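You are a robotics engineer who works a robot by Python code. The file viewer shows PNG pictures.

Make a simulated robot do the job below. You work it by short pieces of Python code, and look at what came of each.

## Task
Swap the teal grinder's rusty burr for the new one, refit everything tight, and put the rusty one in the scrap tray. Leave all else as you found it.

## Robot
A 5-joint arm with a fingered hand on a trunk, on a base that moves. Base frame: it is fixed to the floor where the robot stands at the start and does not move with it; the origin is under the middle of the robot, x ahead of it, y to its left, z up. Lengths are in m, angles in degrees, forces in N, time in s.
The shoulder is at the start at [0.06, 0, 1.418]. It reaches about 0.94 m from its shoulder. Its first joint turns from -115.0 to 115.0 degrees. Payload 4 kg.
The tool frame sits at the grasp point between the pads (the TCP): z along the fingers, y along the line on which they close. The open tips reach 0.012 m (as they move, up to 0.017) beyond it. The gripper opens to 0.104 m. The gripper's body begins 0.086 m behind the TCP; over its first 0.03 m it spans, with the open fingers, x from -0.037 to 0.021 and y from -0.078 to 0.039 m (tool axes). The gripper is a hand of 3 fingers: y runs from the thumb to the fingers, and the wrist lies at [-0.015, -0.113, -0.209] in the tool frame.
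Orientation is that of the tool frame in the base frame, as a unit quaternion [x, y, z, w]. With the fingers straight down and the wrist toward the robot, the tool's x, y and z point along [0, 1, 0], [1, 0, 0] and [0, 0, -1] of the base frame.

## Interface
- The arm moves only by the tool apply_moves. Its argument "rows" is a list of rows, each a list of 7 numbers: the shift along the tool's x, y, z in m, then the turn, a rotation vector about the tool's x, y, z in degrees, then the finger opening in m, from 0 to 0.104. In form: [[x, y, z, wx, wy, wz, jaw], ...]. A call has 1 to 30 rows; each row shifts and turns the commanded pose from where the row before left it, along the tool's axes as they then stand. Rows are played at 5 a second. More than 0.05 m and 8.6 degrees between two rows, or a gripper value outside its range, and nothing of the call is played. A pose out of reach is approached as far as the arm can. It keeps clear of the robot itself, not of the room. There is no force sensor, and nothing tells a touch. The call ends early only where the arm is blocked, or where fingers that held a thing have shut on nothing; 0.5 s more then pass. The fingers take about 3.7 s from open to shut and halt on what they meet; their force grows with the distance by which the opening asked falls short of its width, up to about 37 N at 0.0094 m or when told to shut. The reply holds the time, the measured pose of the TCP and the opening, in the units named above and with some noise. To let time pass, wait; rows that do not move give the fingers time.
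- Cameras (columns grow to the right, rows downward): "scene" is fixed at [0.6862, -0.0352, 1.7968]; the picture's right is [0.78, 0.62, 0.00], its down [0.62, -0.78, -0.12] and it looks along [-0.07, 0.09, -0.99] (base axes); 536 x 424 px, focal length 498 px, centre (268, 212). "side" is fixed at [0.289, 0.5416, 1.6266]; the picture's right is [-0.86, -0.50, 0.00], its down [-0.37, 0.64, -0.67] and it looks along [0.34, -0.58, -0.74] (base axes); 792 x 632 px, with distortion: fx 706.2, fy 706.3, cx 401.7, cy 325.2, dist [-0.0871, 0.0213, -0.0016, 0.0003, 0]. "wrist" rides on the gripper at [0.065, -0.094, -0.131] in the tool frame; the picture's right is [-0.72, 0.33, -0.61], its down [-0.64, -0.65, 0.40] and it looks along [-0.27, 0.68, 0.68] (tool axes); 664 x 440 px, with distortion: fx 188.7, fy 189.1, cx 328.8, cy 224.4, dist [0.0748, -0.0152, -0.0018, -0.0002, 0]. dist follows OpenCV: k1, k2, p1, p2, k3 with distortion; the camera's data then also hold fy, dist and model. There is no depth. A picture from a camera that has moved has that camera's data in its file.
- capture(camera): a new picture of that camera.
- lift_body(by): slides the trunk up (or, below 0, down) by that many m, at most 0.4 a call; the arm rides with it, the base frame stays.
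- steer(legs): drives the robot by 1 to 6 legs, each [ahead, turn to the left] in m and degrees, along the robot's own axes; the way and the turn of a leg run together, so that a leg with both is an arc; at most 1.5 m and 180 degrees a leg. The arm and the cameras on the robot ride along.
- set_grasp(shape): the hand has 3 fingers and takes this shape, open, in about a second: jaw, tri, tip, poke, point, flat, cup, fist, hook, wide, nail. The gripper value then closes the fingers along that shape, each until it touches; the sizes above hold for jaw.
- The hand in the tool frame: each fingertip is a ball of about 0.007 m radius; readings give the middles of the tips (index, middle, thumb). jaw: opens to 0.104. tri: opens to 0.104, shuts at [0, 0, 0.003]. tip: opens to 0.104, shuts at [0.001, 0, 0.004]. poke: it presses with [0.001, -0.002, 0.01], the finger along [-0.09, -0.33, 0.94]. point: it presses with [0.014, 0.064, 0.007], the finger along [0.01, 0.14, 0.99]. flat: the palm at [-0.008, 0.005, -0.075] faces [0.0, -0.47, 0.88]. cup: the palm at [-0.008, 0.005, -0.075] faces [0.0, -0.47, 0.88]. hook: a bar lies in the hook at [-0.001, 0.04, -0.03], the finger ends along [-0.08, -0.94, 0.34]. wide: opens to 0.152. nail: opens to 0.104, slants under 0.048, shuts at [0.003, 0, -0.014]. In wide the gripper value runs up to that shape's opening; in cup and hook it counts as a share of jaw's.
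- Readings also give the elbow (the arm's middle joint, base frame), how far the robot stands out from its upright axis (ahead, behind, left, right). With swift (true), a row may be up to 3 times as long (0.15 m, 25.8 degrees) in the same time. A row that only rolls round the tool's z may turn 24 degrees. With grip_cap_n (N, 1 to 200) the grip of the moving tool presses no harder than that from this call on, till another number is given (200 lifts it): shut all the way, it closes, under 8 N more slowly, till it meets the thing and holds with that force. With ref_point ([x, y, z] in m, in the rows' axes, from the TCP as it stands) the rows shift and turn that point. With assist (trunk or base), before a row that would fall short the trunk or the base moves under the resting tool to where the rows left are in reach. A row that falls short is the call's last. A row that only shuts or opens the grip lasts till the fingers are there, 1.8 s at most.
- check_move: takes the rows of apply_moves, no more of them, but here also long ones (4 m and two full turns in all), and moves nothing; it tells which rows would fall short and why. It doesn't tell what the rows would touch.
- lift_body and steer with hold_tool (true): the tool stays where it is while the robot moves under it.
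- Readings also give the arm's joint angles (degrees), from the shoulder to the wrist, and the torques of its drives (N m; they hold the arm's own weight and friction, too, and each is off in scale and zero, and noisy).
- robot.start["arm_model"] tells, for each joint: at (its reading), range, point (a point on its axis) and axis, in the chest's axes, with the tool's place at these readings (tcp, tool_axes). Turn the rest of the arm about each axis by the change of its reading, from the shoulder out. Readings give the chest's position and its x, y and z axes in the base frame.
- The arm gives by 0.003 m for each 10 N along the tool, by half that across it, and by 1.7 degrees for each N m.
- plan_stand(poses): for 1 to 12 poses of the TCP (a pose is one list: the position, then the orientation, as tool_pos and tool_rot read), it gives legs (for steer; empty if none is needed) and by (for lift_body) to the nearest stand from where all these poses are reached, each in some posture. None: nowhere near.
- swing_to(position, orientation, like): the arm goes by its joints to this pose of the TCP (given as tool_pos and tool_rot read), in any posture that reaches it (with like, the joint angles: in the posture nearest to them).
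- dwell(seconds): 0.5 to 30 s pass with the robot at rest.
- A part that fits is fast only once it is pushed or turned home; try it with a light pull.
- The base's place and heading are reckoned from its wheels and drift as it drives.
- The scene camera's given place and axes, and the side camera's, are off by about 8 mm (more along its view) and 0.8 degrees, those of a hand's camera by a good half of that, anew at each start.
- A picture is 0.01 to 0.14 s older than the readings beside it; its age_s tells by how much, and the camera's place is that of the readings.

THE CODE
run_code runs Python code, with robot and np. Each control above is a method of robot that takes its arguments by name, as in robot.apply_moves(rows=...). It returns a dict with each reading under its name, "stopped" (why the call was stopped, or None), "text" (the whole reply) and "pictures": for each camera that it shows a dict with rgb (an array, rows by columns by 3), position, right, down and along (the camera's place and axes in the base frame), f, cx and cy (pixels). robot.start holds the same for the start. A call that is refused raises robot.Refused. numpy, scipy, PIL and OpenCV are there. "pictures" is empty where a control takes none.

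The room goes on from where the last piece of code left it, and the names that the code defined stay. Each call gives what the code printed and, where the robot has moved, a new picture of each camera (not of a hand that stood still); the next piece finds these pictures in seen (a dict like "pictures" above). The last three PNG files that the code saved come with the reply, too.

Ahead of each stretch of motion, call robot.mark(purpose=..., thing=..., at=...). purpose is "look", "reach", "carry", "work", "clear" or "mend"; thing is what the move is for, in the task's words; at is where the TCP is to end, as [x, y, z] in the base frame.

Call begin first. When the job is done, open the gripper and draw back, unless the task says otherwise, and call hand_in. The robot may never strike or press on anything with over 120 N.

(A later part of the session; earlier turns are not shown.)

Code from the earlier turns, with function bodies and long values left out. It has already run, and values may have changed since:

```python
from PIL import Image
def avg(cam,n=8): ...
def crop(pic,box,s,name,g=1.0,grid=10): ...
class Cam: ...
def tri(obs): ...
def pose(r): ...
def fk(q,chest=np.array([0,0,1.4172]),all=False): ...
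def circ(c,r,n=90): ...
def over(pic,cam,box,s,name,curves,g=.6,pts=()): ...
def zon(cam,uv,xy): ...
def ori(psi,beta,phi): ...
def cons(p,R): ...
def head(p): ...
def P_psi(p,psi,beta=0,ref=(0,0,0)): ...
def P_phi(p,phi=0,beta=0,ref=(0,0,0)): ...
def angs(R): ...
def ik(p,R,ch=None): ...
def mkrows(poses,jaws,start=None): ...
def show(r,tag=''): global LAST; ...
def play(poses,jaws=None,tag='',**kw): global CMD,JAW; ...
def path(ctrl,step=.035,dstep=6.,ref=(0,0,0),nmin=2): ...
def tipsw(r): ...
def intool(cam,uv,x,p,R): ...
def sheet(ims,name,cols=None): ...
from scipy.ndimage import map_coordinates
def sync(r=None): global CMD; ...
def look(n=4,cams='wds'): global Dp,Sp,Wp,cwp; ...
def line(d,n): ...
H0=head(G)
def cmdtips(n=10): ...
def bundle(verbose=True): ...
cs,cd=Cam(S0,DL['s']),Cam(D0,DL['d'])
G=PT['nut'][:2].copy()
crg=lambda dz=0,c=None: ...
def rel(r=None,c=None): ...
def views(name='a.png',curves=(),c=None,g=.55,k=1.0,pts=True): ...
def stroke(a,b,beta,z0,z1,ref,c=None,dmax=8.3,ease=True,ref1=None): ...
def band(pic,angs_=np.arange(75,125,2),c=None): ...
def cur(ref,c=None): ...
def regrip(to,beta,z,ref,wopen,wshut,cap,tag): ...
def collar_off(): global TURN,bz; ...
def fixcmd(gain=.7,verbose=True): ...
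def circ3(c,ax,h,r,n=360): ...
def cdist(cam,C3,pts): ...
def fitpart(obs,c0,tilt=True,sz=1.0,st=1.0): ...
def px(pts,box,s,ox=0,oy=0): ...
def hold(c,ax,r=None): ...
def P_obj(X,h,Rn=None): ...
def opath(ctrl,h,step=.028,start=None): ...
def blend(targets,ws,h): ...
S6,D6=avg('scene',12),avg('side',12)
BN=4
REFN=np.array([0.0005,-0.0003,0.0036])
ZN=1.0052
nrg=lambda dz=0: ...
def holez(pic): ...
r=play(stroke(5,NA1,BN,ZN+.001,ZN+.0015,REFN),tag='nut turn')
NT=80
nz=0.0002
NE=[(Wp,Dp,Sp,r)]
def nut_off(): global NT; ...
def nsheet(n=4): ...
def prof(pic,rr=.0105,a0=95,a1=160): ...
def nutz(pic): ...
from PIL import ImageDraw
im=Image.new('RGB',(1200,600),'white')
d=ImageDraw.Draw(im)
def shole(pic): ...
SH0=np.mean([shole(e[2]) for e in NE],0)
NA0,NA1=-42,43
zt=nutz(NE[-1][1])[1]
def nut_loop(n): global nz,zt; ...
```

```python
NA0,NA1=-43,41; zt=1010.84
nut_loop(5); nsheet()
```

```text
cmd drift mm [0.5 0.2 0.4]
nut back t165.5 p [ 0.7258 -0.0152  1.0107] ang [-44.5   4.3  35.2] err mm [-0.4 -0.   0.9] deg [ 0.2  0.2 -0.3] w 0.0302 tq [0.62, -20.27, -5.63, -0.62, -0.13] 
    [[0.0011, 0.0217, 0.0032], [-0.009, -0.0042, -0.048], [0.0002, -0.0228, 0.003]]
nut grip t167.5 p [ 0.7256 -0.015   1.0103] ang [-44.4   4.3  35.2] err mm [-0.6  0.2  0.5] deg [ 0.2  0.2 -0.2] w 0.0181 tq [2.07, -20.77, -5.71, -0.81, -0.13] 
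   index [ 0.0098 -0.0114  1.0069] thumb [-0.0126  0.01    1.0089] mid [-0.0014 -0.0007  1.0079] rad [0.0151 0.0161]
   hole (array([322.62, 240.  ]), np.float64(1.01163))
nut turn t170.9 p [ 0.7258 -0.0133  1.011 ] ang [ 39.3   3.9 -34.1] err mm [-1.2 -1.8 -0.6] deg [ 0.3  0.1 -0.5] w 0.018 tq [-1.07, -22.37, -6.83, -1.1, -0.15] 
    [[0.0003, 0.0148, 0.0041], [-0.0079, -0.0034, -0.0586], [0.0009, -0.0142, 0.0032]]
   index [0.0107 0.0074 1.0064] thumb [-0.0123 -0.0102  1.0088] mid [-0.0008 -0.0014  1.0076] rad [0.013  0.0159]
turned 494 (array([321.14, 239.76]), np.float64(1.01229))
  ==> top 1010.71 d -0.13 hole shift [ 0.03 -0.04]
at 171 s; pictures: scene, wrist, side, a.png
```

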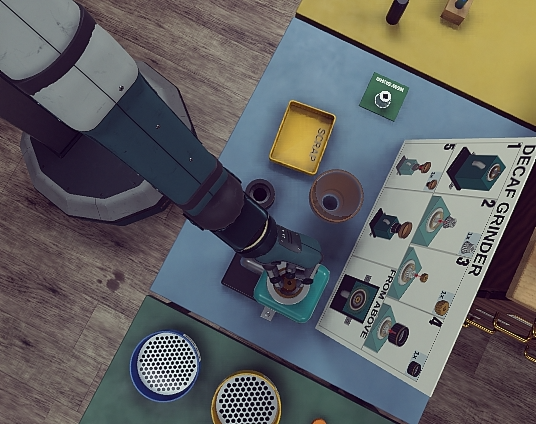

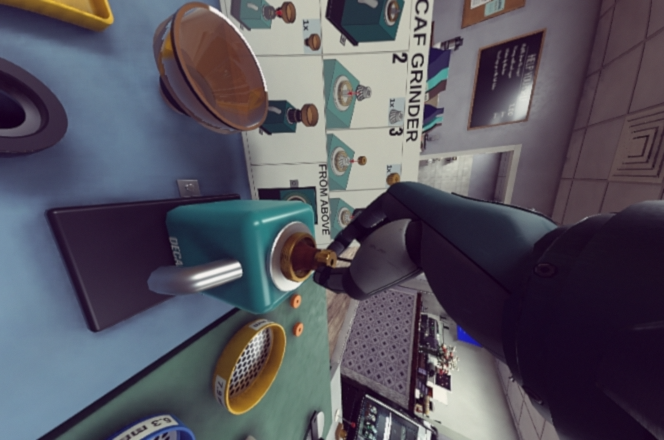

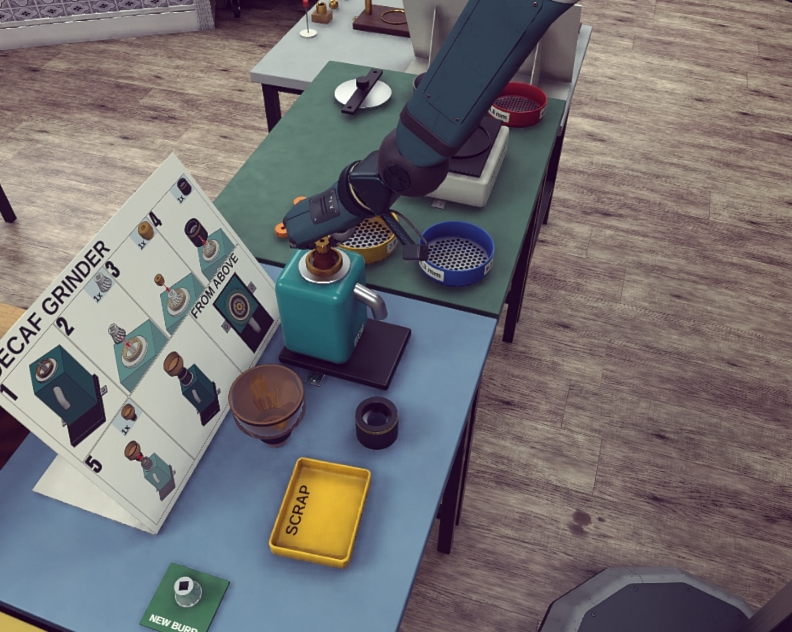

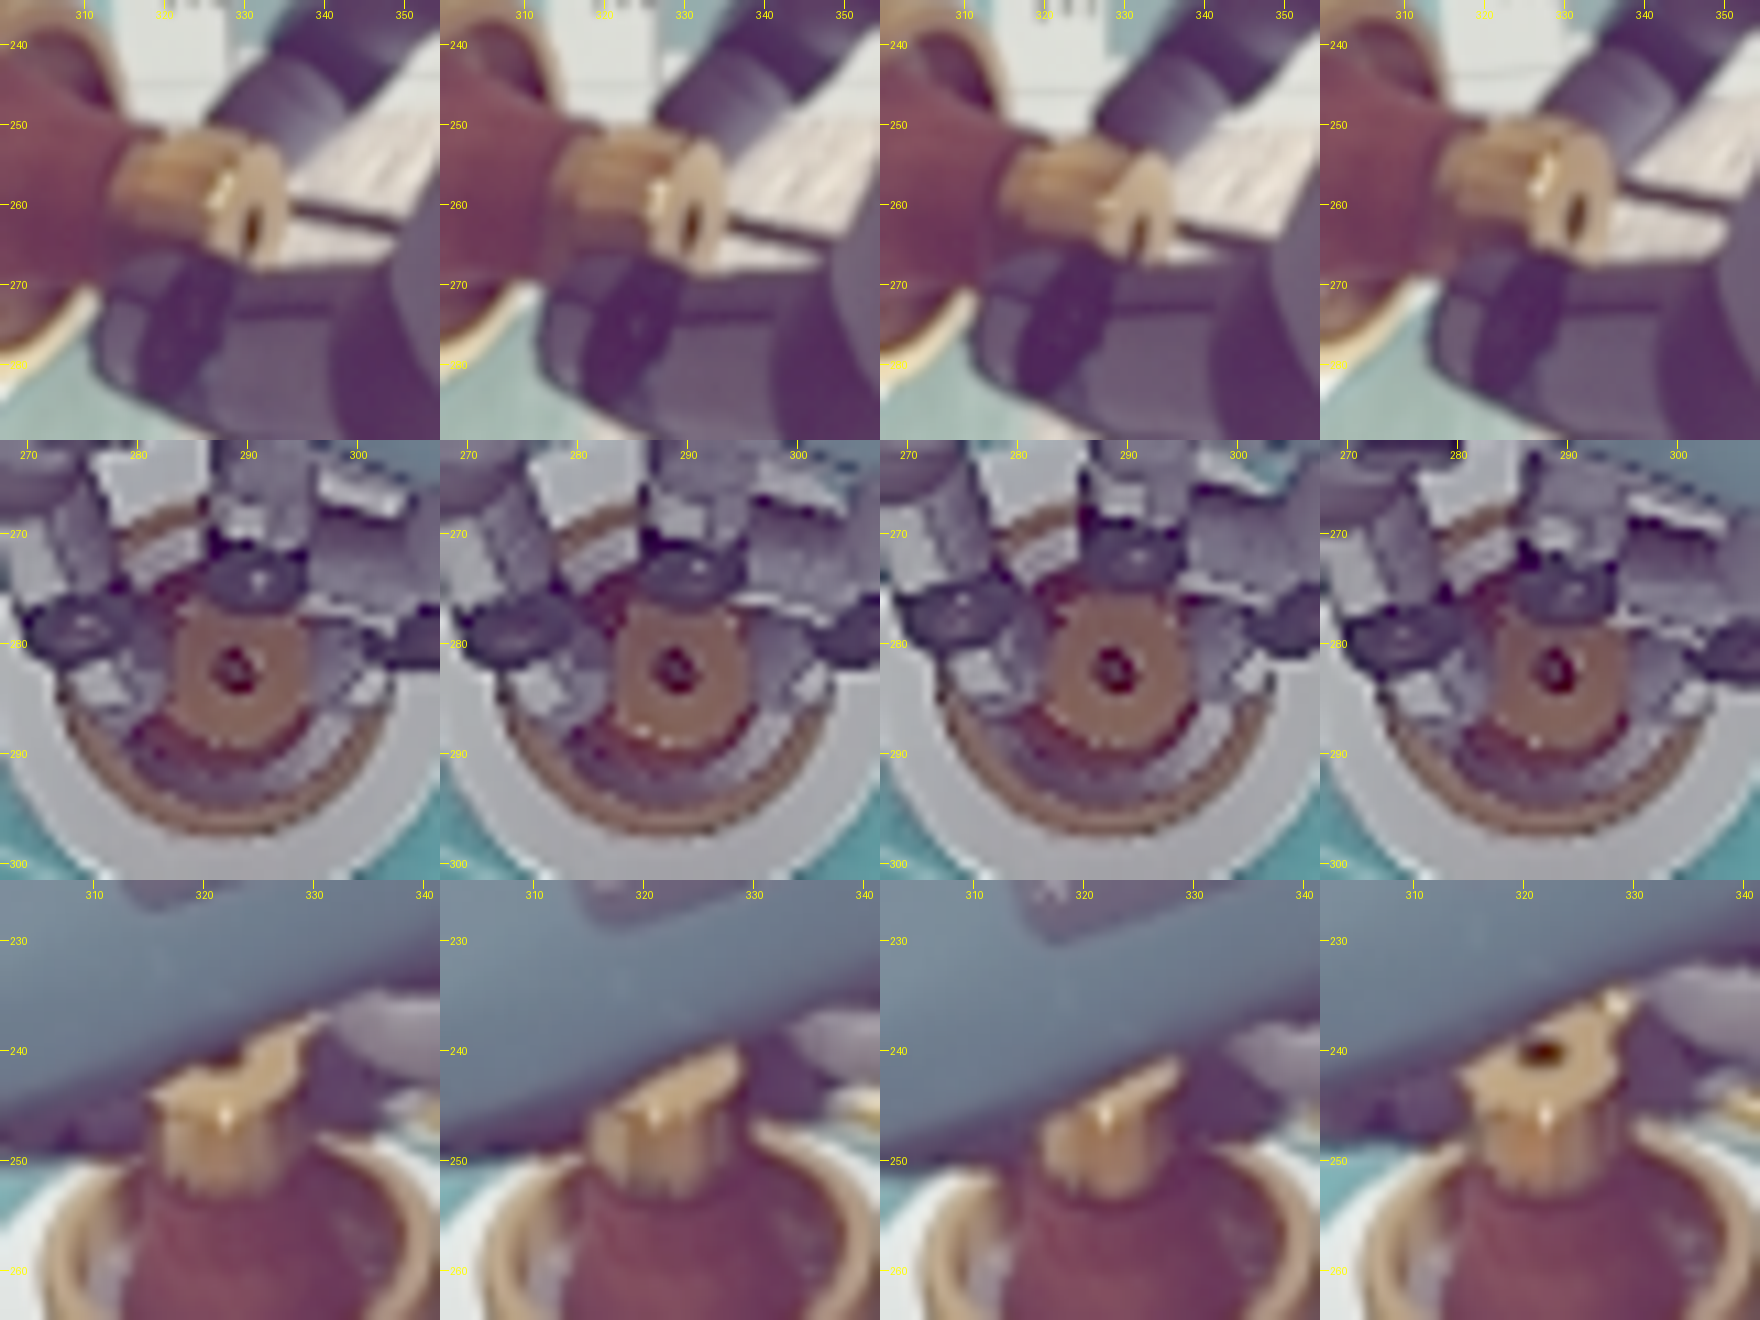

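```python
def nut_loop(n):
    global zt,nz
    for i in range(n):
        nz=NT/360*.0009-.0004
        ok=nut_off(); z2=nutz(Dp)[1]; dh=shole(Sp)-SH0; print('  ==> top',z2,'d',round(z2-zt,2),'hole shift',np.round(dh,2))
        bad=ok is None or not(-.4<z2-zt<.75) or np.linalg.norm(dh)>.3; zt=z2
        if bad: break
nut_loop(4); nsheet()
```

```text
cmd drift mm [-0.1 -0.1  0.1]
nut back t175.1 p [ 0.7264 -0.0151  1.0093] ang [-44.4   4.5  35.4] err mm [ 0.2  0.1 -0.2] deg [ 0.5  0.2 -0.2] w 0.031 tq [0.6, -20.24, -5.32, -0.78, -0.11] 
    [[0.0004, 0.022, 0.0035], [-0.0093, -0.0041, -0.048], [0.0002, -0.0225, 0.0037]]
nut grip t177.1 p [ 0.7267 -0.0166  1.0085] ang [-44.5   4.2  35.3] err mm [ 0.5 -1.4 -1. ] deg [ 0.2  0.1 -0.3] w 0.0169 tq [-0.19, -20.5, -4.64, -0.46, -0.17] 
   index [ 0.0108 -0.0106  1.0046] thumb [-0.0114  0.0093  1.0077] mid [-0.0003 -0.0007  1.0062] rad [0.0151 0.0147]
   hole (array([322.29, 240.  ]), np.float64(1.01169))
nut turn t180.5 p [ 0.7279 -0.0115  1.0089] ang [ 39.5   3.8 -34.3] err mm [ 0.9 -0.  -2.4] deg [ 0.3 -0.1 -0.3] w 0.0163 tq [-0.73, -21.4, -5.9, -0.68, -0.09] 
    [[0.0009, 0.0135, 0.0042], [-0.0091, -0.0018, -0.0582], [0.0013, -0.0171, 0.0035]]
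   index [0.0115 0.0087 1.004 ] thumb [-0.0125 -0.0101  1.0064] mid [-0.0005 -0.0007  1.0052] rad [0.0144 0.0161]
turned 578 (array([320.68, 239.5 ]), np.float64(1.01281))
  ==> top 1011.14 d 0.43 hole shift [0.02 0.02]
   cmd drift mm [ 0.3  0.2 -0.5]
nut back t184.8 p [ 0.7258 -0.014   1.0095] ang [-44.6   4.5  35.5] err mm [-0.4  1.2 -0.2] deg [ 0.6  0.1 -0.5] w 0.0309 tq [0.47, -20.28, -5.5, -0.66, -0.19] 
    [[0.0016, 0.022, 0.0038], [-0.0085, -0.0047, -0.0468], [0.0004, -0.0222, 0.0034]]
nut grip t186.1 p [ 0.7261 -0.0144  1.0091] ang [-44.5   4.5  35.3] err mm [-0.1  0.8 -0.6] deg [ 0.4  0.3 -0.3] w 0.0174 tq [0.35, -20.41, -4.98, -0.75, -0.16] 
   index [ 0.0107 -0.0103  1.0042] thumb [-0.0114  0.011   1.0077] mid [-0.0004  0.0003  1.0059] rad [0.0148 0.0158]
   hole (array([322.51, 239.86]), np.float64(1.0119))
nut turn t189.7 p [ 0.7276 -0.0117  1.0106] ang [ 39.3   4.  -33.9] err mm [ 0.6 -0.2 -0.9] deg [ 0.4  0.3 -0.5] w 0.0174 tq [-0.19, -22.39, -6.27, -1.04, -0.19] 
    [[0.0009, 0.0138, 0.004], [-0.0078, -0.0027, -0.0578], [0.0009, -0.0165, 0.0029]]
   index [0.0114 0.0088 1.0058] thumb [-0.0124 -0.0099  1.0089] mid [-0.0005 -0.0006  1.0073] rad [0.0144 0.0158]
turned 662 (array([320.65, 239.44]), np.float64(1.01292))
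  ==> top 1011.24 d 0.1 hole shift [0.05 0.02]
   cmd drift mm [-0.1 -0.2 -0.3]
nut back t194.0 p [ 0.7251 -0.013   1.0091] ang [-44.5   4.2  35.5] err mm [-1.1  2.2 -0.8] deg [ 0.3 -0.  -0.3] w 0.029 tq [0.51, -20.28, -5.61, -0.63, -0.18] 
    [[-0.0002, 0.022, 0.0043], [-0.0089, -0.0043, -0.0483], [0.0002, -0.023, 0.0031]]
nut grip t195.3 p [ 0.7272 -0.0146  1.01  ] ang [-44.5   4.2  35.5] err mm [1.  0.6 0.1] deg [ 0.3 -0.  -0.3] w 0.0148 tq [0.23, -19.4, -4.21, -0.25, -0.22] 
   index [ 0.0118 -0.0092  1.0051] thumb [-0.0117  0.0112  1.0093] mid [0.     0.001  1.0072] rad [0.015  0.0162]
   hole (array([322.79, 239.89]), np.float64(1.0118))
nut turn t198.7 p [ 0.7264 -0.0105  1.0121] ang [ 39.5   3.8 -34.3] err mm [-0.6  1.   0.4] deg [ 0.3 -0.1 -0.3] w 0.0147 tq [0.36, -21.58, -6.16, -0.61, -0.12] 
    [[0.0014, 0.0146, 0.0051], [-0.009, -0.003, -0.0575], [-0.0002, -0.0169, 0.0023]]
   index [0.0109 0.0103 1.0062] thumb [-0.0134 -0.0094  1.0114] mid [-0.0013  0.0005  1.0088] rad [0.015  0.0163]
turned 746 (array([321.45, 239.87]), np.float64(1.01204))
  ==> top 1011.62 d 0.38 hole shift [0.04 0.03]
   cmd drift mm [ 0.1 -0.5 -0.7]
nut back t202.9 p [ 0.7268 -0.014   1.0109] ang [-44.6   4.5  35.5] err mm [0.6 1.2 0.8] deg [ 0.6  0.1 -0.5] w 0.032 tq [0.66, -20.29, -5.57, -0.61, -0.15] 
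    [[0.0008, 0.0227, 0.0037], [-0.0086, -0.0043, -0.0486], [0.0, -0.0232, 0.0031]]
nut grip t204.2 p [ 0.7261 -0.0152  1.0107] ang [-44.6   4.4  35.4] err mm [-0.1 -0.   0.6] deg [ 0.4  0.2 -0.4] w 0.0174 tq [0.15, -20.23, -4.73, -0.53, -0.19] 
   index [ 0.0098 -0.0098  1.0067] thumb [-0.0117  0.0094  1.0095] mid [-0.0009 -0.0002  1.0081] rad [0.0139 0.015 ]
   hole (array([322.63, 239.8 ]), np.float64(1.01198))
nut turn t207.7 p [ 0.7267 -0.011   1.0126] ang [ 39.7   4.  -34.2] err mm [-0.3  0.5  0.7] deg [ 0.2  0.1 -0.1] w 0.0175 tq [-0.63, -21.4, -6.17, -0.67, -0.06] 
    [[0.0003, 0.0137, 0.0039], [-0.0084, -0.0018, -0.058], [0.0018, -0.0178, 0.003]]
   index [0.0107 0.0091 1.0083] thumb [-0.0146 -0.0096  1.0103] mid [-0.002  -0.0002  1.0093] rad [0.014  0.0175]
turned 830 (array([320.54, 238.61]), np.float64(1.01436))
  ==> top 1011.49 d -0.13 hole shift [ 0.07 -0.05]
at 208 s; pictures: scene, wrist, side, a.png
```

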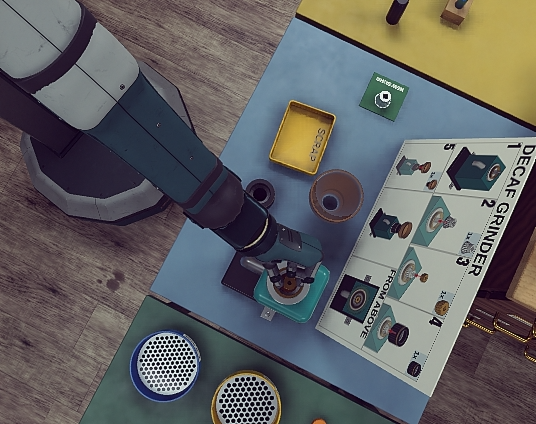

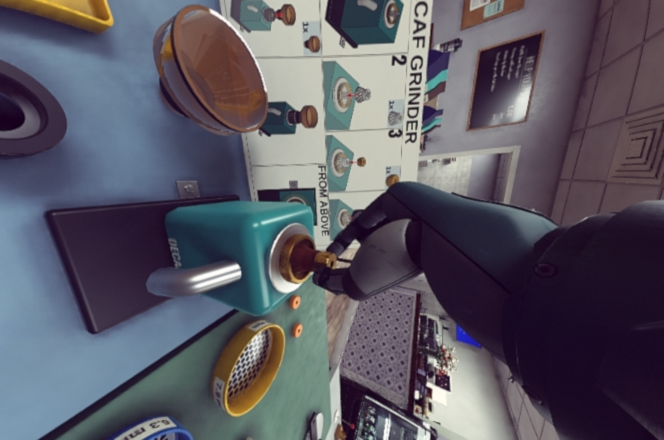

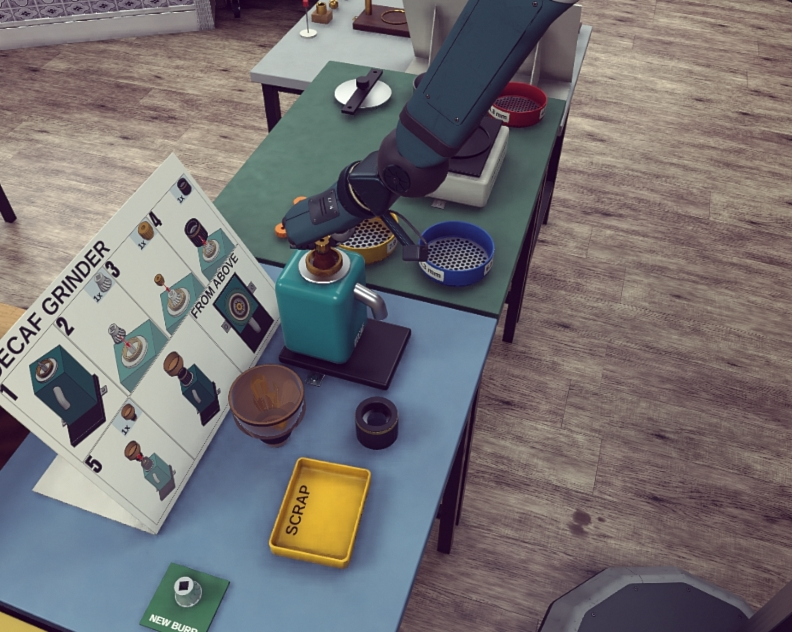

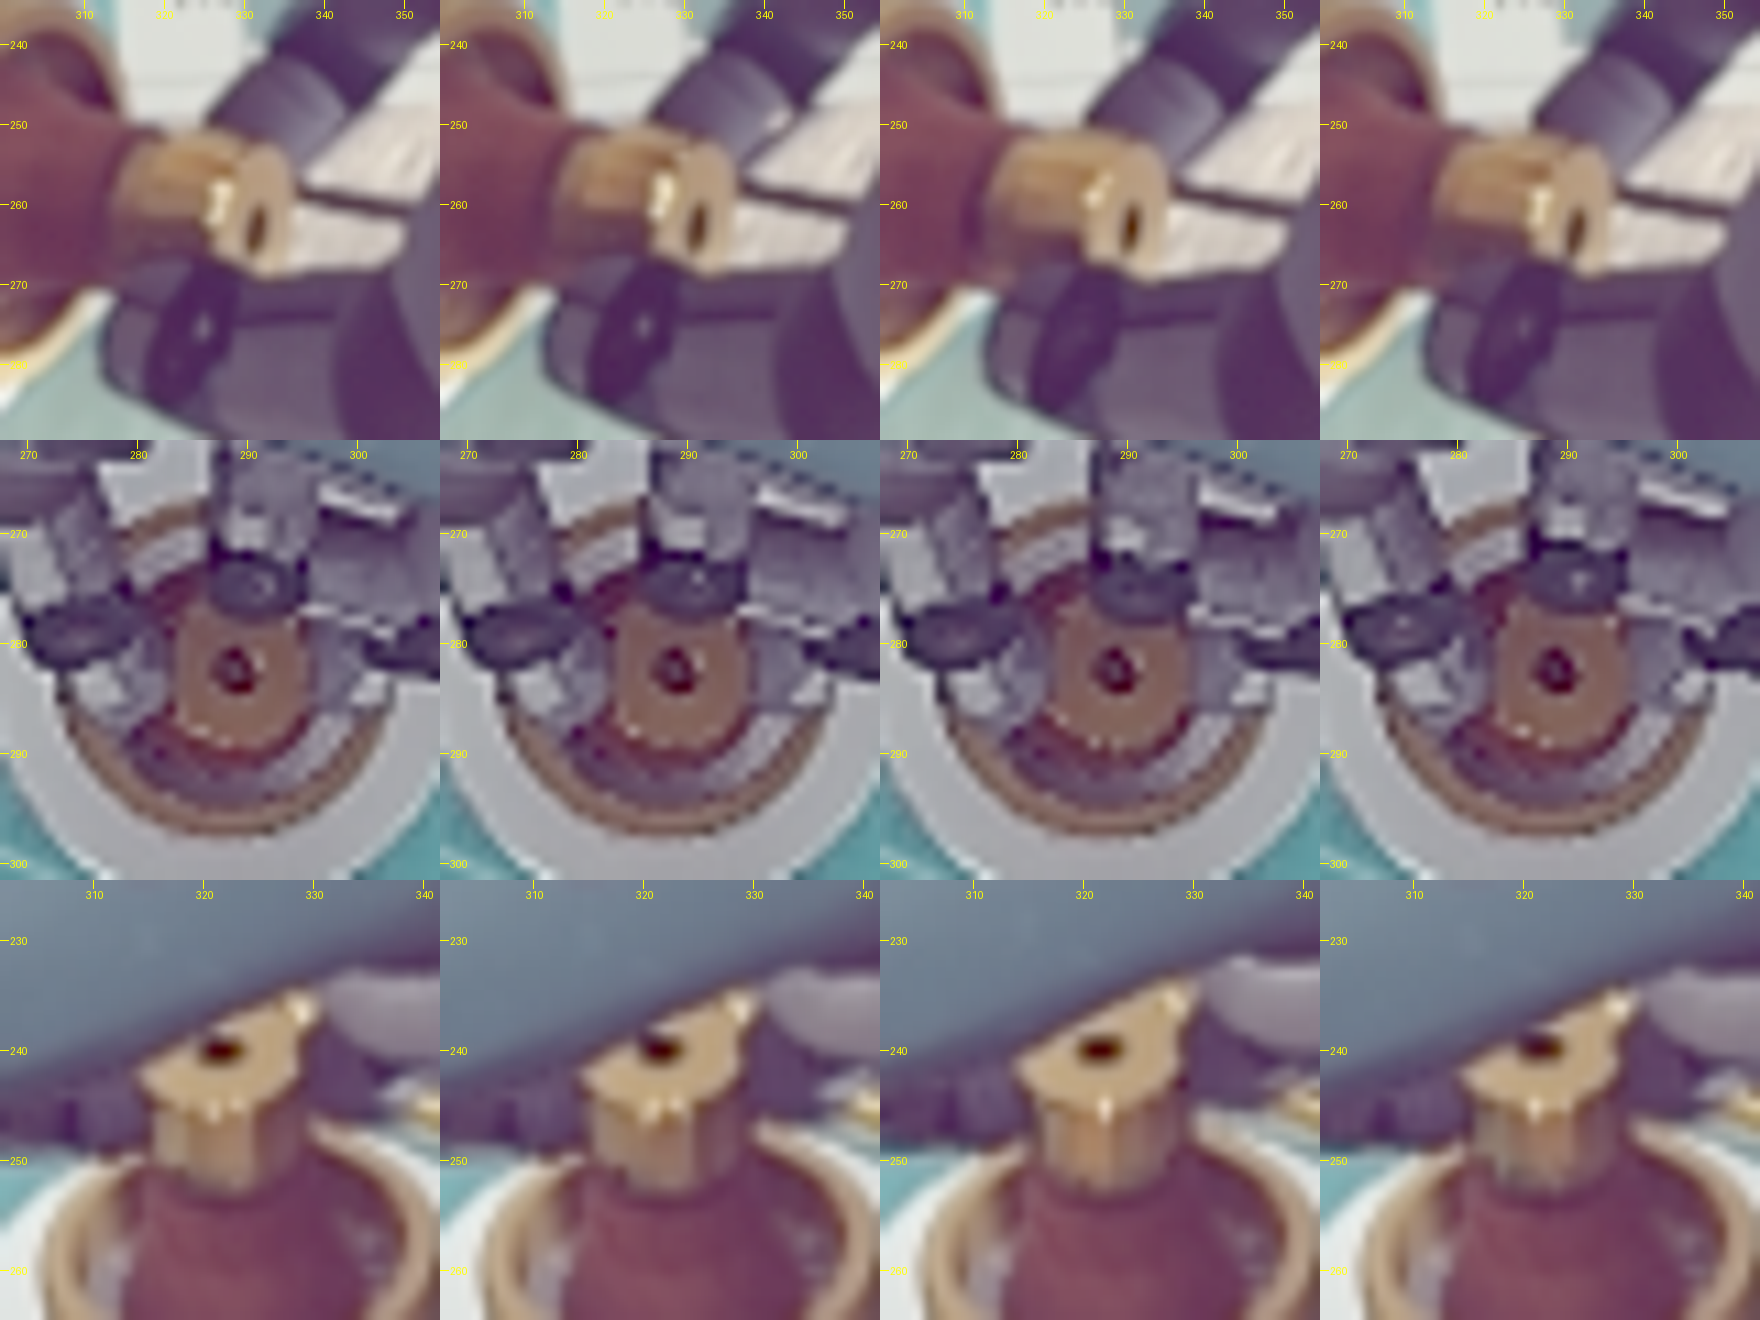

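```python
nut_loop(3); nsheet()
```

```text
cmd drift mm [0.4 0.6 0.3]
nut back t212.1 p [ 0.7274 -0.0142  1.0111] ang [-44.5   4.5  35.3] err mm [1.2 1.  0.8] deg [ 0.4  0.3 -0.3] w 0.0313 tq [0.77, -20.46, -5.53, -0.61, -0.18] 
    [[0.0001, 0.0223, 0.0041], [-0.0087, -0.0044, -0.0464], [0.0001, -0.0229, 0.0026]]
nut grip t213.6 p [ 0.7277 -0.0144  1.0107] ang [-44.6   4.4  35.4] err mm [1.5 0.8 0.4] deg [ 0.4  0.2 -0.4] w 0.0183 tq [0.84, -21.04, -4.86, -0.64, -0.17] 
   index [ 0.0133 -0.011   1.0064] thumb [-0.0099  0.0117  1.0103] mid [0.0017 0.0004 1.0083] rad [0.0173 0.0153]
   hole (array([322.78, 239.77]), np.float64(1.01201))
nut turn t217.0 p [ 0.7263 -0.0096  1.0125] ang [ 39.8   4.  -34.2] err mm [-0.7  1.9  0.4] deg [ 0.2  0.2 -0. ] w 0.0183 tq [0.27, -23.15, -7.61, -1.44, -0.17] 
    [[-0.0001, 0.0142, 0.003], [-0.0092, -0.0027, -0.0582], [0.0006, -0.0166, 0.0031]]
   index [0.0106 0.011  1.0091] thumb [-0.0134 -0.0082  1.0108] mid [-0.0014  0.0014  1.0099] rad [0.0153 0.0157]
turned 914 (array([320.49, 238.56]), np.float64(1.01446))
  ==> top 1011.29 d -0.2 hole shift [ 0.14 -0.01]
   cmd drift mm [-0.1  0.2 -0.1]
nut back t221.2 p [ 0.7268 -0.0147  1.0112] ang [-44.6   4.5  35.6] err mm [0.6 0.5 0.7] deg [ 0.6  0.1 -0.4] w 0.0302 tq [0.53, -20.65, -5.46, -0.73, -0.18] 
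    [[0.0002, 0.0223, 0.0039], [-0.0089, -0.0035, -0.0479], [-0.0004, -0.0228, 0.0029]]
nut grip t222.5 p [ 0.7272 -0.0141  1.0107] ang [-44.5   4.4  35.4] err mm [1.  1.1 0.2] deg [ 0.4  0.1 -0.3] w 0.0191 tq [1.75, -20.96, -5.33, -0.85, -0.13] 
   index [ 0.0116 -0.011   1.0066] thumb [-0.0111  0.0108  1.0099] mid [ 0.0002 -0.0001  1.0083] rad [0.016  0.0155]
   hole (array([322.74, 239.25]), np.float64(1.01291))
nut turn t226.0 p [ 0.727  -0.0104  1.0138] ang [ 39.7   3.9 -34.2] err mm [0.  1.1 1.5] deg [ 0.3  0.1 -0.1] w 0.0155 tq [0.67, -22.31, -7.26, -1.11, -0.16] 
    [[0.0013, 0.0151, 0.0038], [-0.0083, -0.0016, -0.0589], [0.0004, -0.0162, 0.0033]]
   index [0.0115 0.0113 1.0089] thumb [-0.0122 -0.009   1.0119] mid [-0.0004  0.0012  1.0104] rad [0.0161 0.0152]
turned 998 (array([318.98, 236.12]), np.float64(1.01889))
  ==> top 1011.56 d 0.27 hole shift [0.05 0.01]
   cmd drift mm [-0.4  0.1  0.5]
nut back t230.3 p [ 0.7258 -0.0159  1.0105] ang [-44.6   4.5  35.5] err mm [-0.4 -0.7 -0.2] deg [ 0.6  0.1 -0.5] w 0.0291 tq [0.26, -20.66, -5.51, -0.7, -0.17] 
    [[-0.0001, 0.0214, 0.0049], [-0.0087, -0.0046, -0.0465], [0.0004, -0.0236, 0.0032]]
nut grip t231.6 p [ 0.7256 -0.0154  1.01  ] ang [-44.4   4.4  35.4] err mm [-0.6 -0.2 -0.7] deg [ 0.4  0.1 -0.2] w 0.0177 tq [1.33, -22.0, -6.08, -1.0, -0.13] 
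   index [ 0.0107 -0.0113  1.0068] thumb [-0.0123  0.011   1.0082] mid [-0.0008 -0.0001  1.0075] rad [0.0155 0.0165]
   hole (array([322.68, 239.28]), np.float64(1.01286))
nut turn t235.1 p [ 0.7266 -0.0112  1.0126] ang [ 39.4   3.7 -34.4] err mm [-0.4  0.3  0.1] deg [ 0.2 -0.2 -0.4] w 0.0187 tq [-1.1, -23.31, -6.7, -1.12, -0.08] 
    [[-0.0001, 0.0149, 0.0024], [-0.009, -0.0019, -0.0582], [0.0008, -0.0156, 0.0035]]
   index [0.0113 0.0101 1.0097] thumb [-0.0124 -0.0092  1.0103] mid [-0.0005  0.0005  1.01  ] rad [0.0152 0.0154]
turned 1082 (array([320.48, 238.55]), np.float64(1.01448))
  ==> top 1012.58 d 1.02 hole shift [ 0.1  -0.05]
at 235 s; pictures: scene, wrist, side, a.png
```

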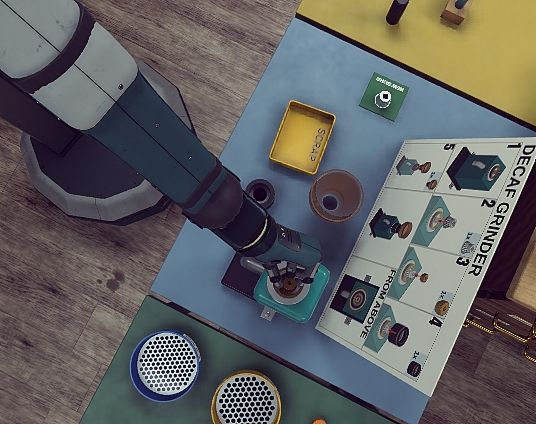

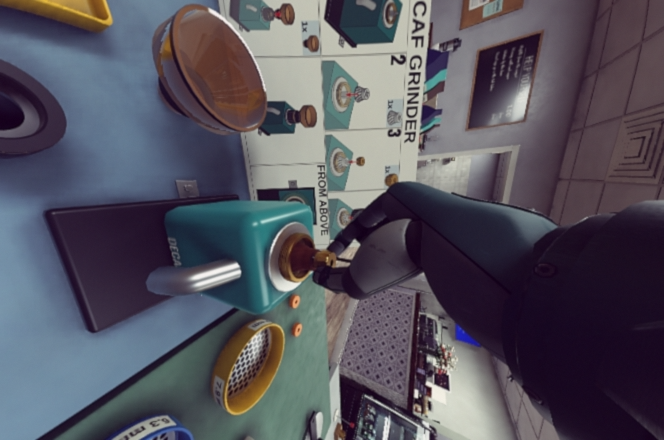

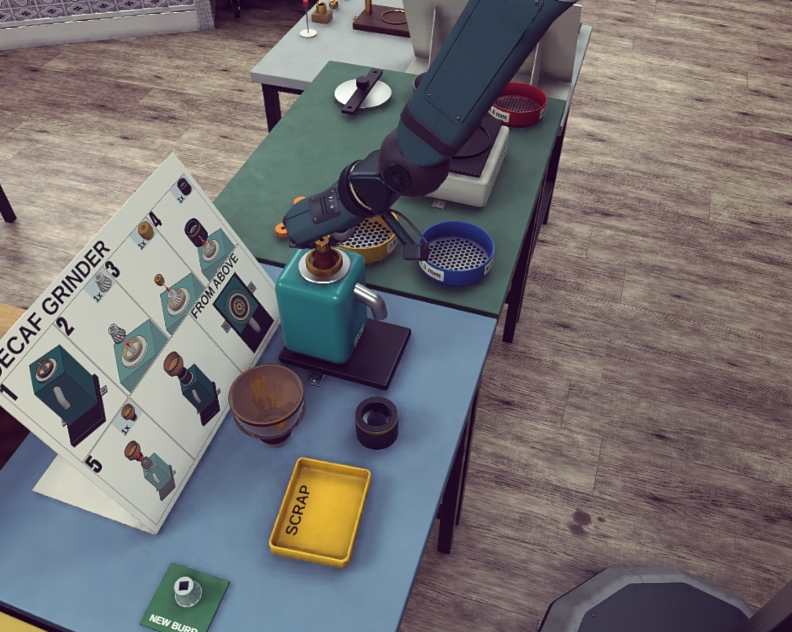

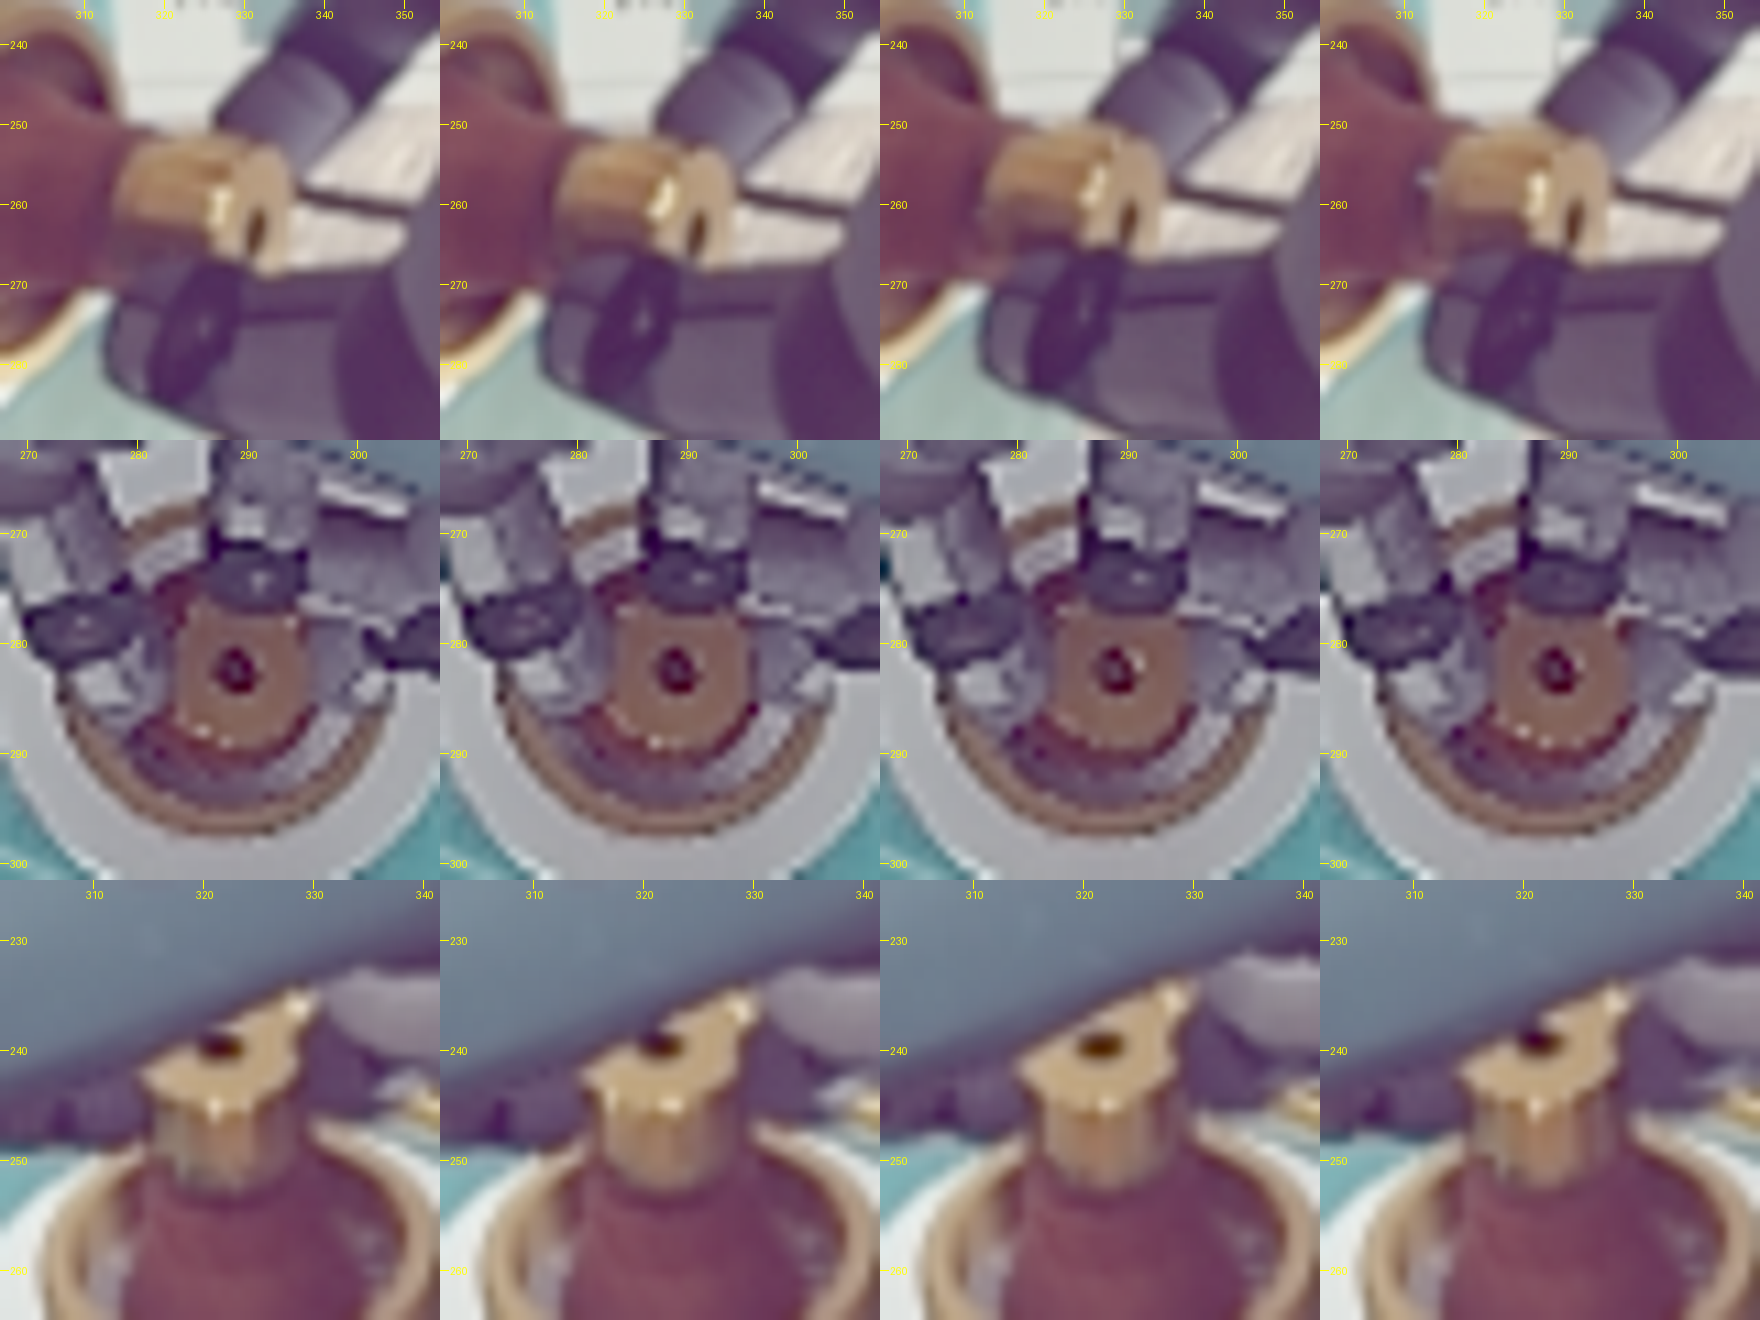

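```python
def nut_loop(n):
    global zt,nz
    for i in range(n):
        nz=NT/360*.0009-.0004
        ok=nut_off(); z2=nutz(Dp)[1]; dh=shole(Sp)-SH0; ex=1009.7+NT/360*.85; print('  ==> top',z2,'vs',round(ex,2),'hole shift',np.round(dh,2))
        if ok is None or abs(z2-ex)>.9 or np.linalg.norm(dh-[.08,0])>.25: break
nut_loop(3); nsheet()
```

```text
cmd drift mm [-0.1  0.2  0.2]
nut back t239.3 p [ 0.7256 -0.0148  1.0124] ang [-44.6   4.4  35.3] err mm [-0.6  0.4  1.5] deg [ 0.3  0.3 -0.4] w 0.0309 tq [0.74, -20.27, -5.4, -0.77, -0.14] 
    [[0.0003, 0.0219, 0.0037], [-0.0093, -0.0036, -0.0465], [0.0, -0.0222, 0.0026]]
nut grip t240.6 p [ 0.7256 -0.0152  1.0119] ang [-44.3   4.3  35.1] err mm [-0.6 -0.   1. ] deg [ 0.2  0.3 -0.1] w 0.0193 tq [0.68, -21.23, -5.6, -0.92, -0.13] 
   index [ 0.0114 -0.0096  1.008 ] thumb [-0.0138  0.0108  1.0121] mid [-0.0012  0.0006  1.0101] rad [0.0149 0.0176]
   hole (array([322.37, 239.07]), np.float64(1.01328))
nut turn t244.0 p [ 0.7263 -0.0116  1.0126] ang [ 39.5   3.9 -33.9] err mm [-0.7 -0.1 -0.1] deg [ 0.5  0.3 -0.3] w 0.0186 tq [-0.88, -21.19, -5.78, -0.67, -0.06] 
    [[0.0017, 0.015, 0.0046], [-0.008, -0.0023, -0.0591], [0.0018, -0.0174, 0.0034]]
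   index [0.0107 0.0099 1.0068] thumb [-0.0147 -0.0101  1.01  ] mid [-0.002  -0.0001  1.0084] rad [0.0146 0.0178]
turned 1166 (array([321.45, 239.19]), np.float64(1.01321))
  ==> top 1011.99 vs 1012.45 hole shift [0.1  0.03]
   cmd drift mm [0.6 0.  0.9]
nut back t248.2 p [ 0.7253 -0.014   1.0117] ang [-44.6   4.5  35.4] err mm [-0.9  1.2  0.6] deg [ 0.5  0.2 -0.4] w 0.0315 tq [0.66, -20.83, -5.39, -0.76, -0.12] 
    [[0.0003, 0.0221, 0.0036], [-0.0095, -0.004, -0.0477], [0.0005, -0.0231, 0.0033]]
nut grip t249.7 p [ 0.7258 -0.0143  1.0115] ang [-44.6   4.5  35.6] err mm [-0.4  0.9  0.4] deg [ 0.6  0.1 -0.4] w 0.0173 tq [0.92, -20.18, -4.5, -0.5, -0.2] 
   index [ 0.0104 -0.0103  1.0074] thumb [-0.0121  0.0128  1.0111] mid [-0.0009  0.0013  1.0093] rad [0.0146 0.0176]
   hole (array([322.71, 238.95]), np.float64(1.01344))
nut turn t253.2 p [ 0.7269 -0.0106  1.0124] ang [ 39.4   3.8 -34.3] err mm [-0.1  0.9 -0.5] deg [ 0.2 -0.  -0.4] w 0.0182 tq [1.53, -21.43, -5.84, -0.73, -0.19] 
    [[0.0001, 0.0153, 0.0036], [-0.0091, -0.0032, -0.0574], [0.0008, -0.0176, 0.002]]
   index [0.0122 0.0105 1.0083] thumb [-0.0141 -0.0092  1.0115] mid [-0.001   0.0007  1.0099] rad [0.0161 0.0168]
turned 1250 (array([320.54, 238.41]), np.float64(1.01471))
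  ==> top 1012.73 vs 1012.65 hole shift [ 0.3  -1.04]
at 253 s; pictures: scene, wrist, side, a.png
```

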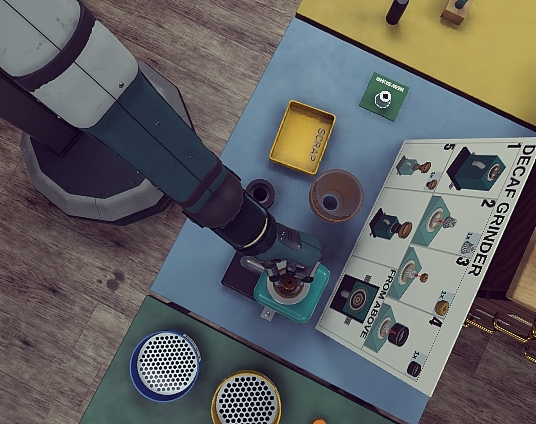

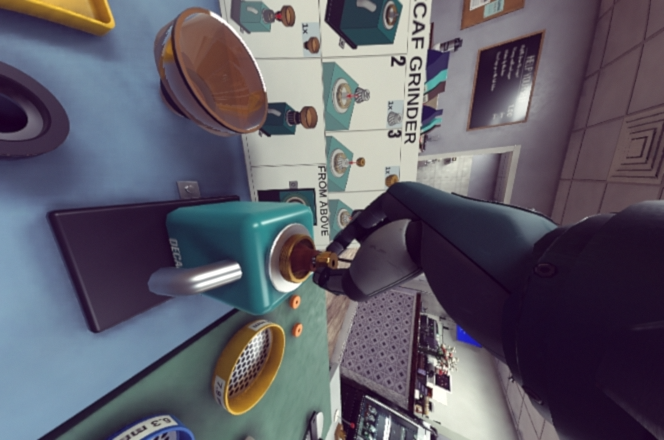

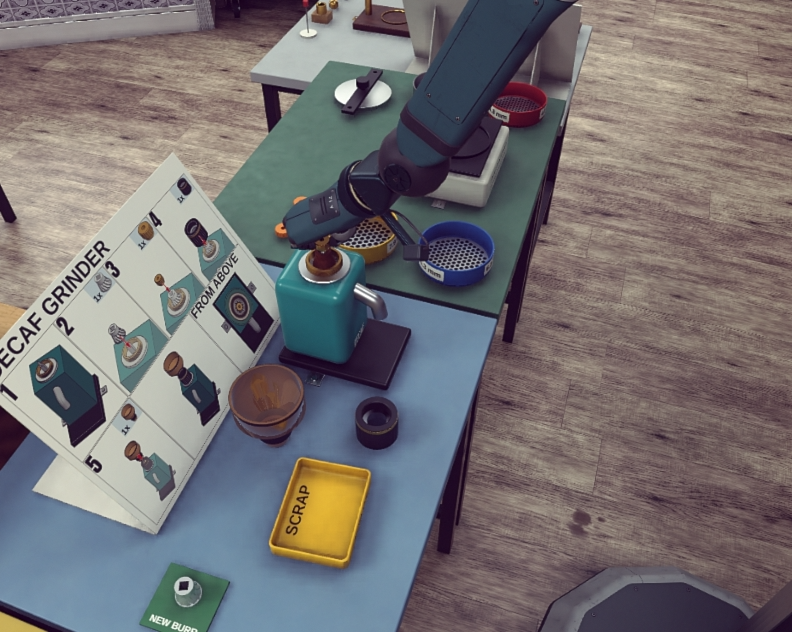

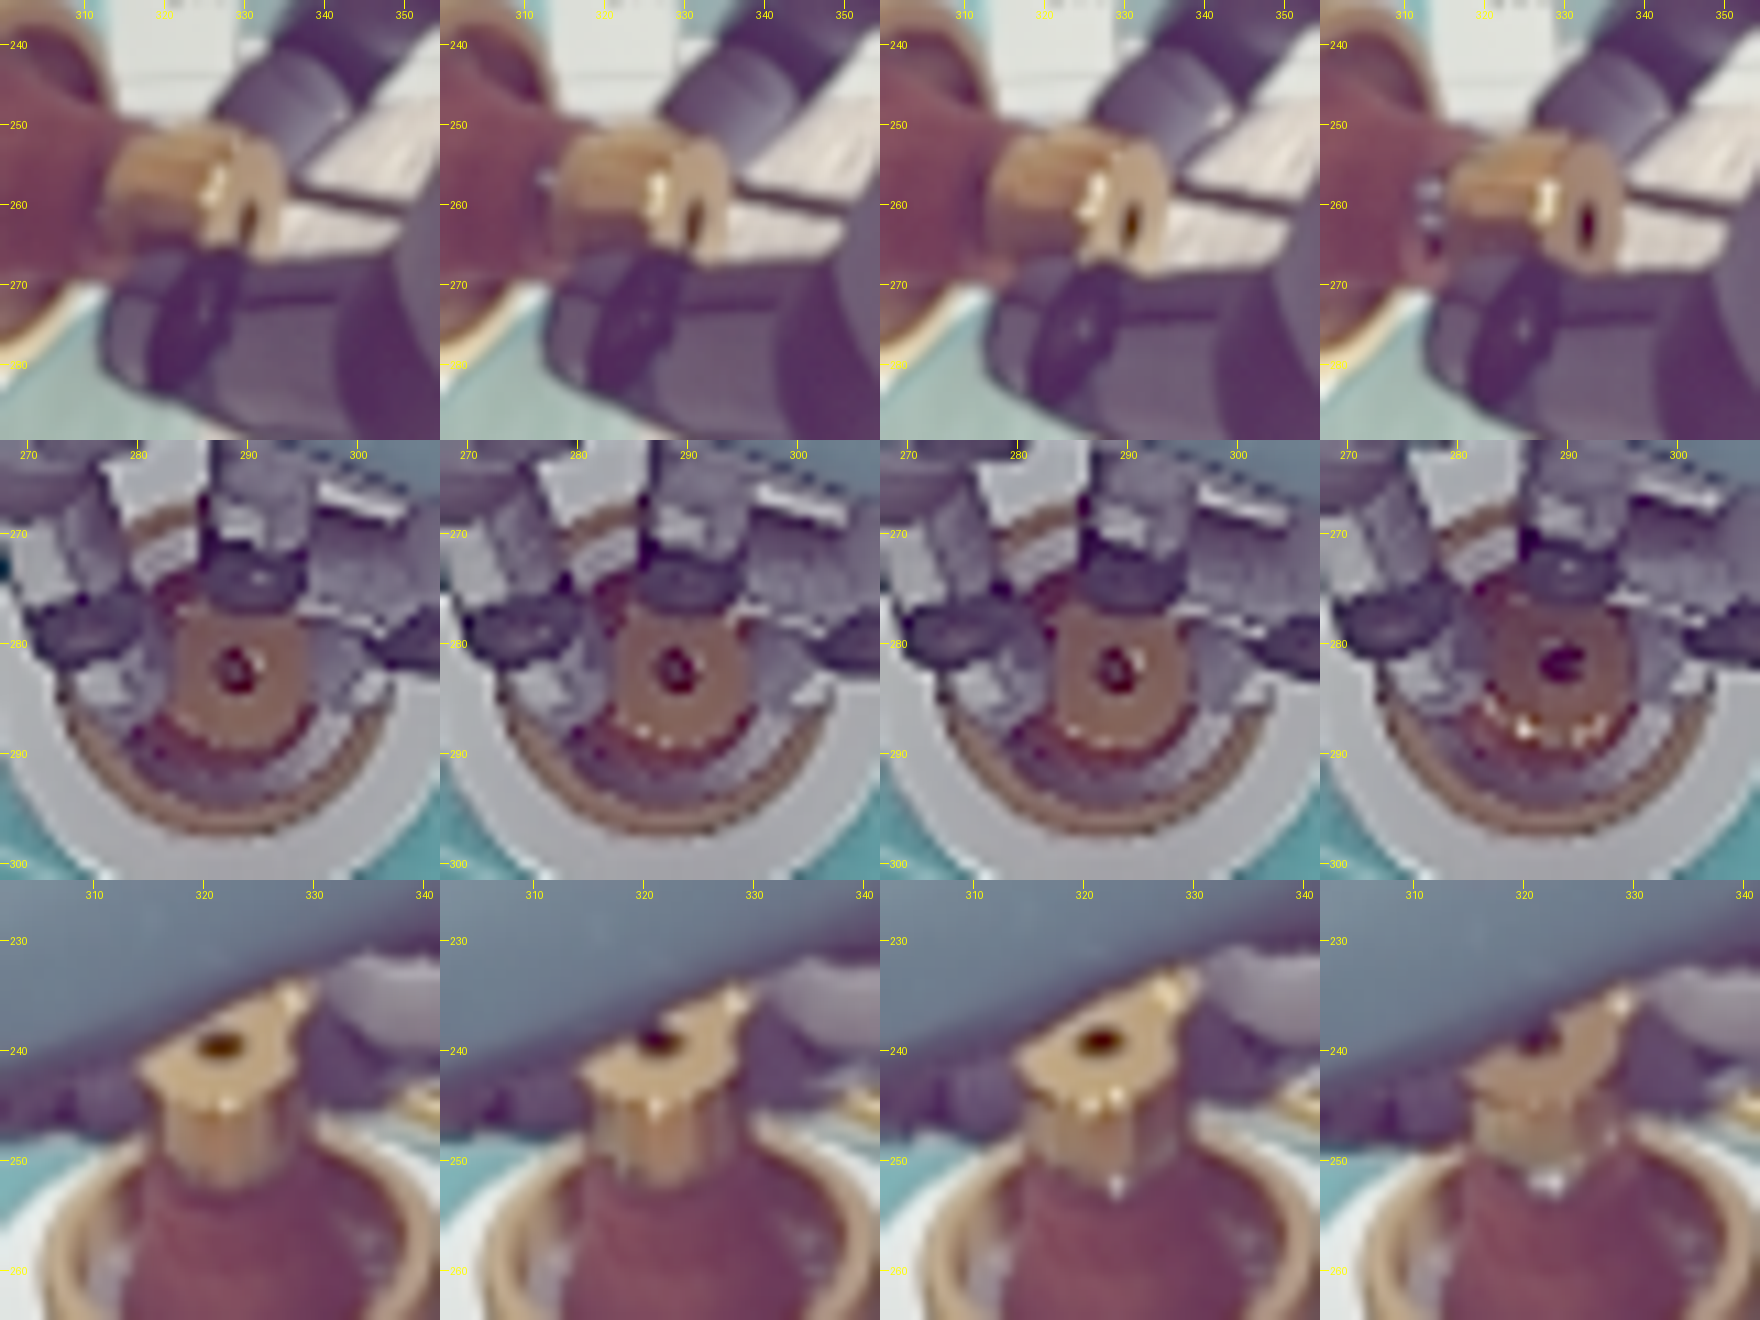

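```python
NP=np.array([0.55,0.005])
robot.mark(purpose='carry',thing='burr nut of the teal grinder',at=[*map(float,NP),0.812])
fixcmd(.5)
a,z0=cur(REFN)
ps=[P_psi([*G,z0+dz],H0+a-da,BN,REFN) for dz,da in ((.002,.5),(.005,2),(.009,3),(.015,3),(.021,3),(.025,3))]
r=play(ps,tag='lift nut'); print(r['fingertips']); rel()
look(10); W7,D7,S7,R7=Wp,Dp,Sp,r
sheet([crop(Wp,(275,225,355,305),9,None,.55),crop(Dp,(297,210,347,275),11,None,.55)],'a.png')
crop(Sp,(268,262,308,302),16,'b.png',.5)
```

```text
cmd drift mm [-0.   0.4 -0.8]
lift nut t254.8 p [ 0.7278 -0.0119  1.0381] ang [ 36.4   3.9 -30.5] err mm [ 0.6 -0.3  0.5] deg [ 0.2  0.  -0.4] w 0.0181 tq [0.4, -21.46, -5.94, -0.73, -0.09] 
[[0.001, 0.0142, 0.0046], [-0.0091, -0.0032, -0.0574], [0.0008, -0.0176, 0.002]]
   index [0.0122 0.0082 1.0327] thumb [-0.0139 -0.0096  1.0372] mid [-0.0008 -0.0007  1.0349] rad [0.0147 0.0169]
at 255 s; pictures: scene, wrist, side, a.png, b.png
```

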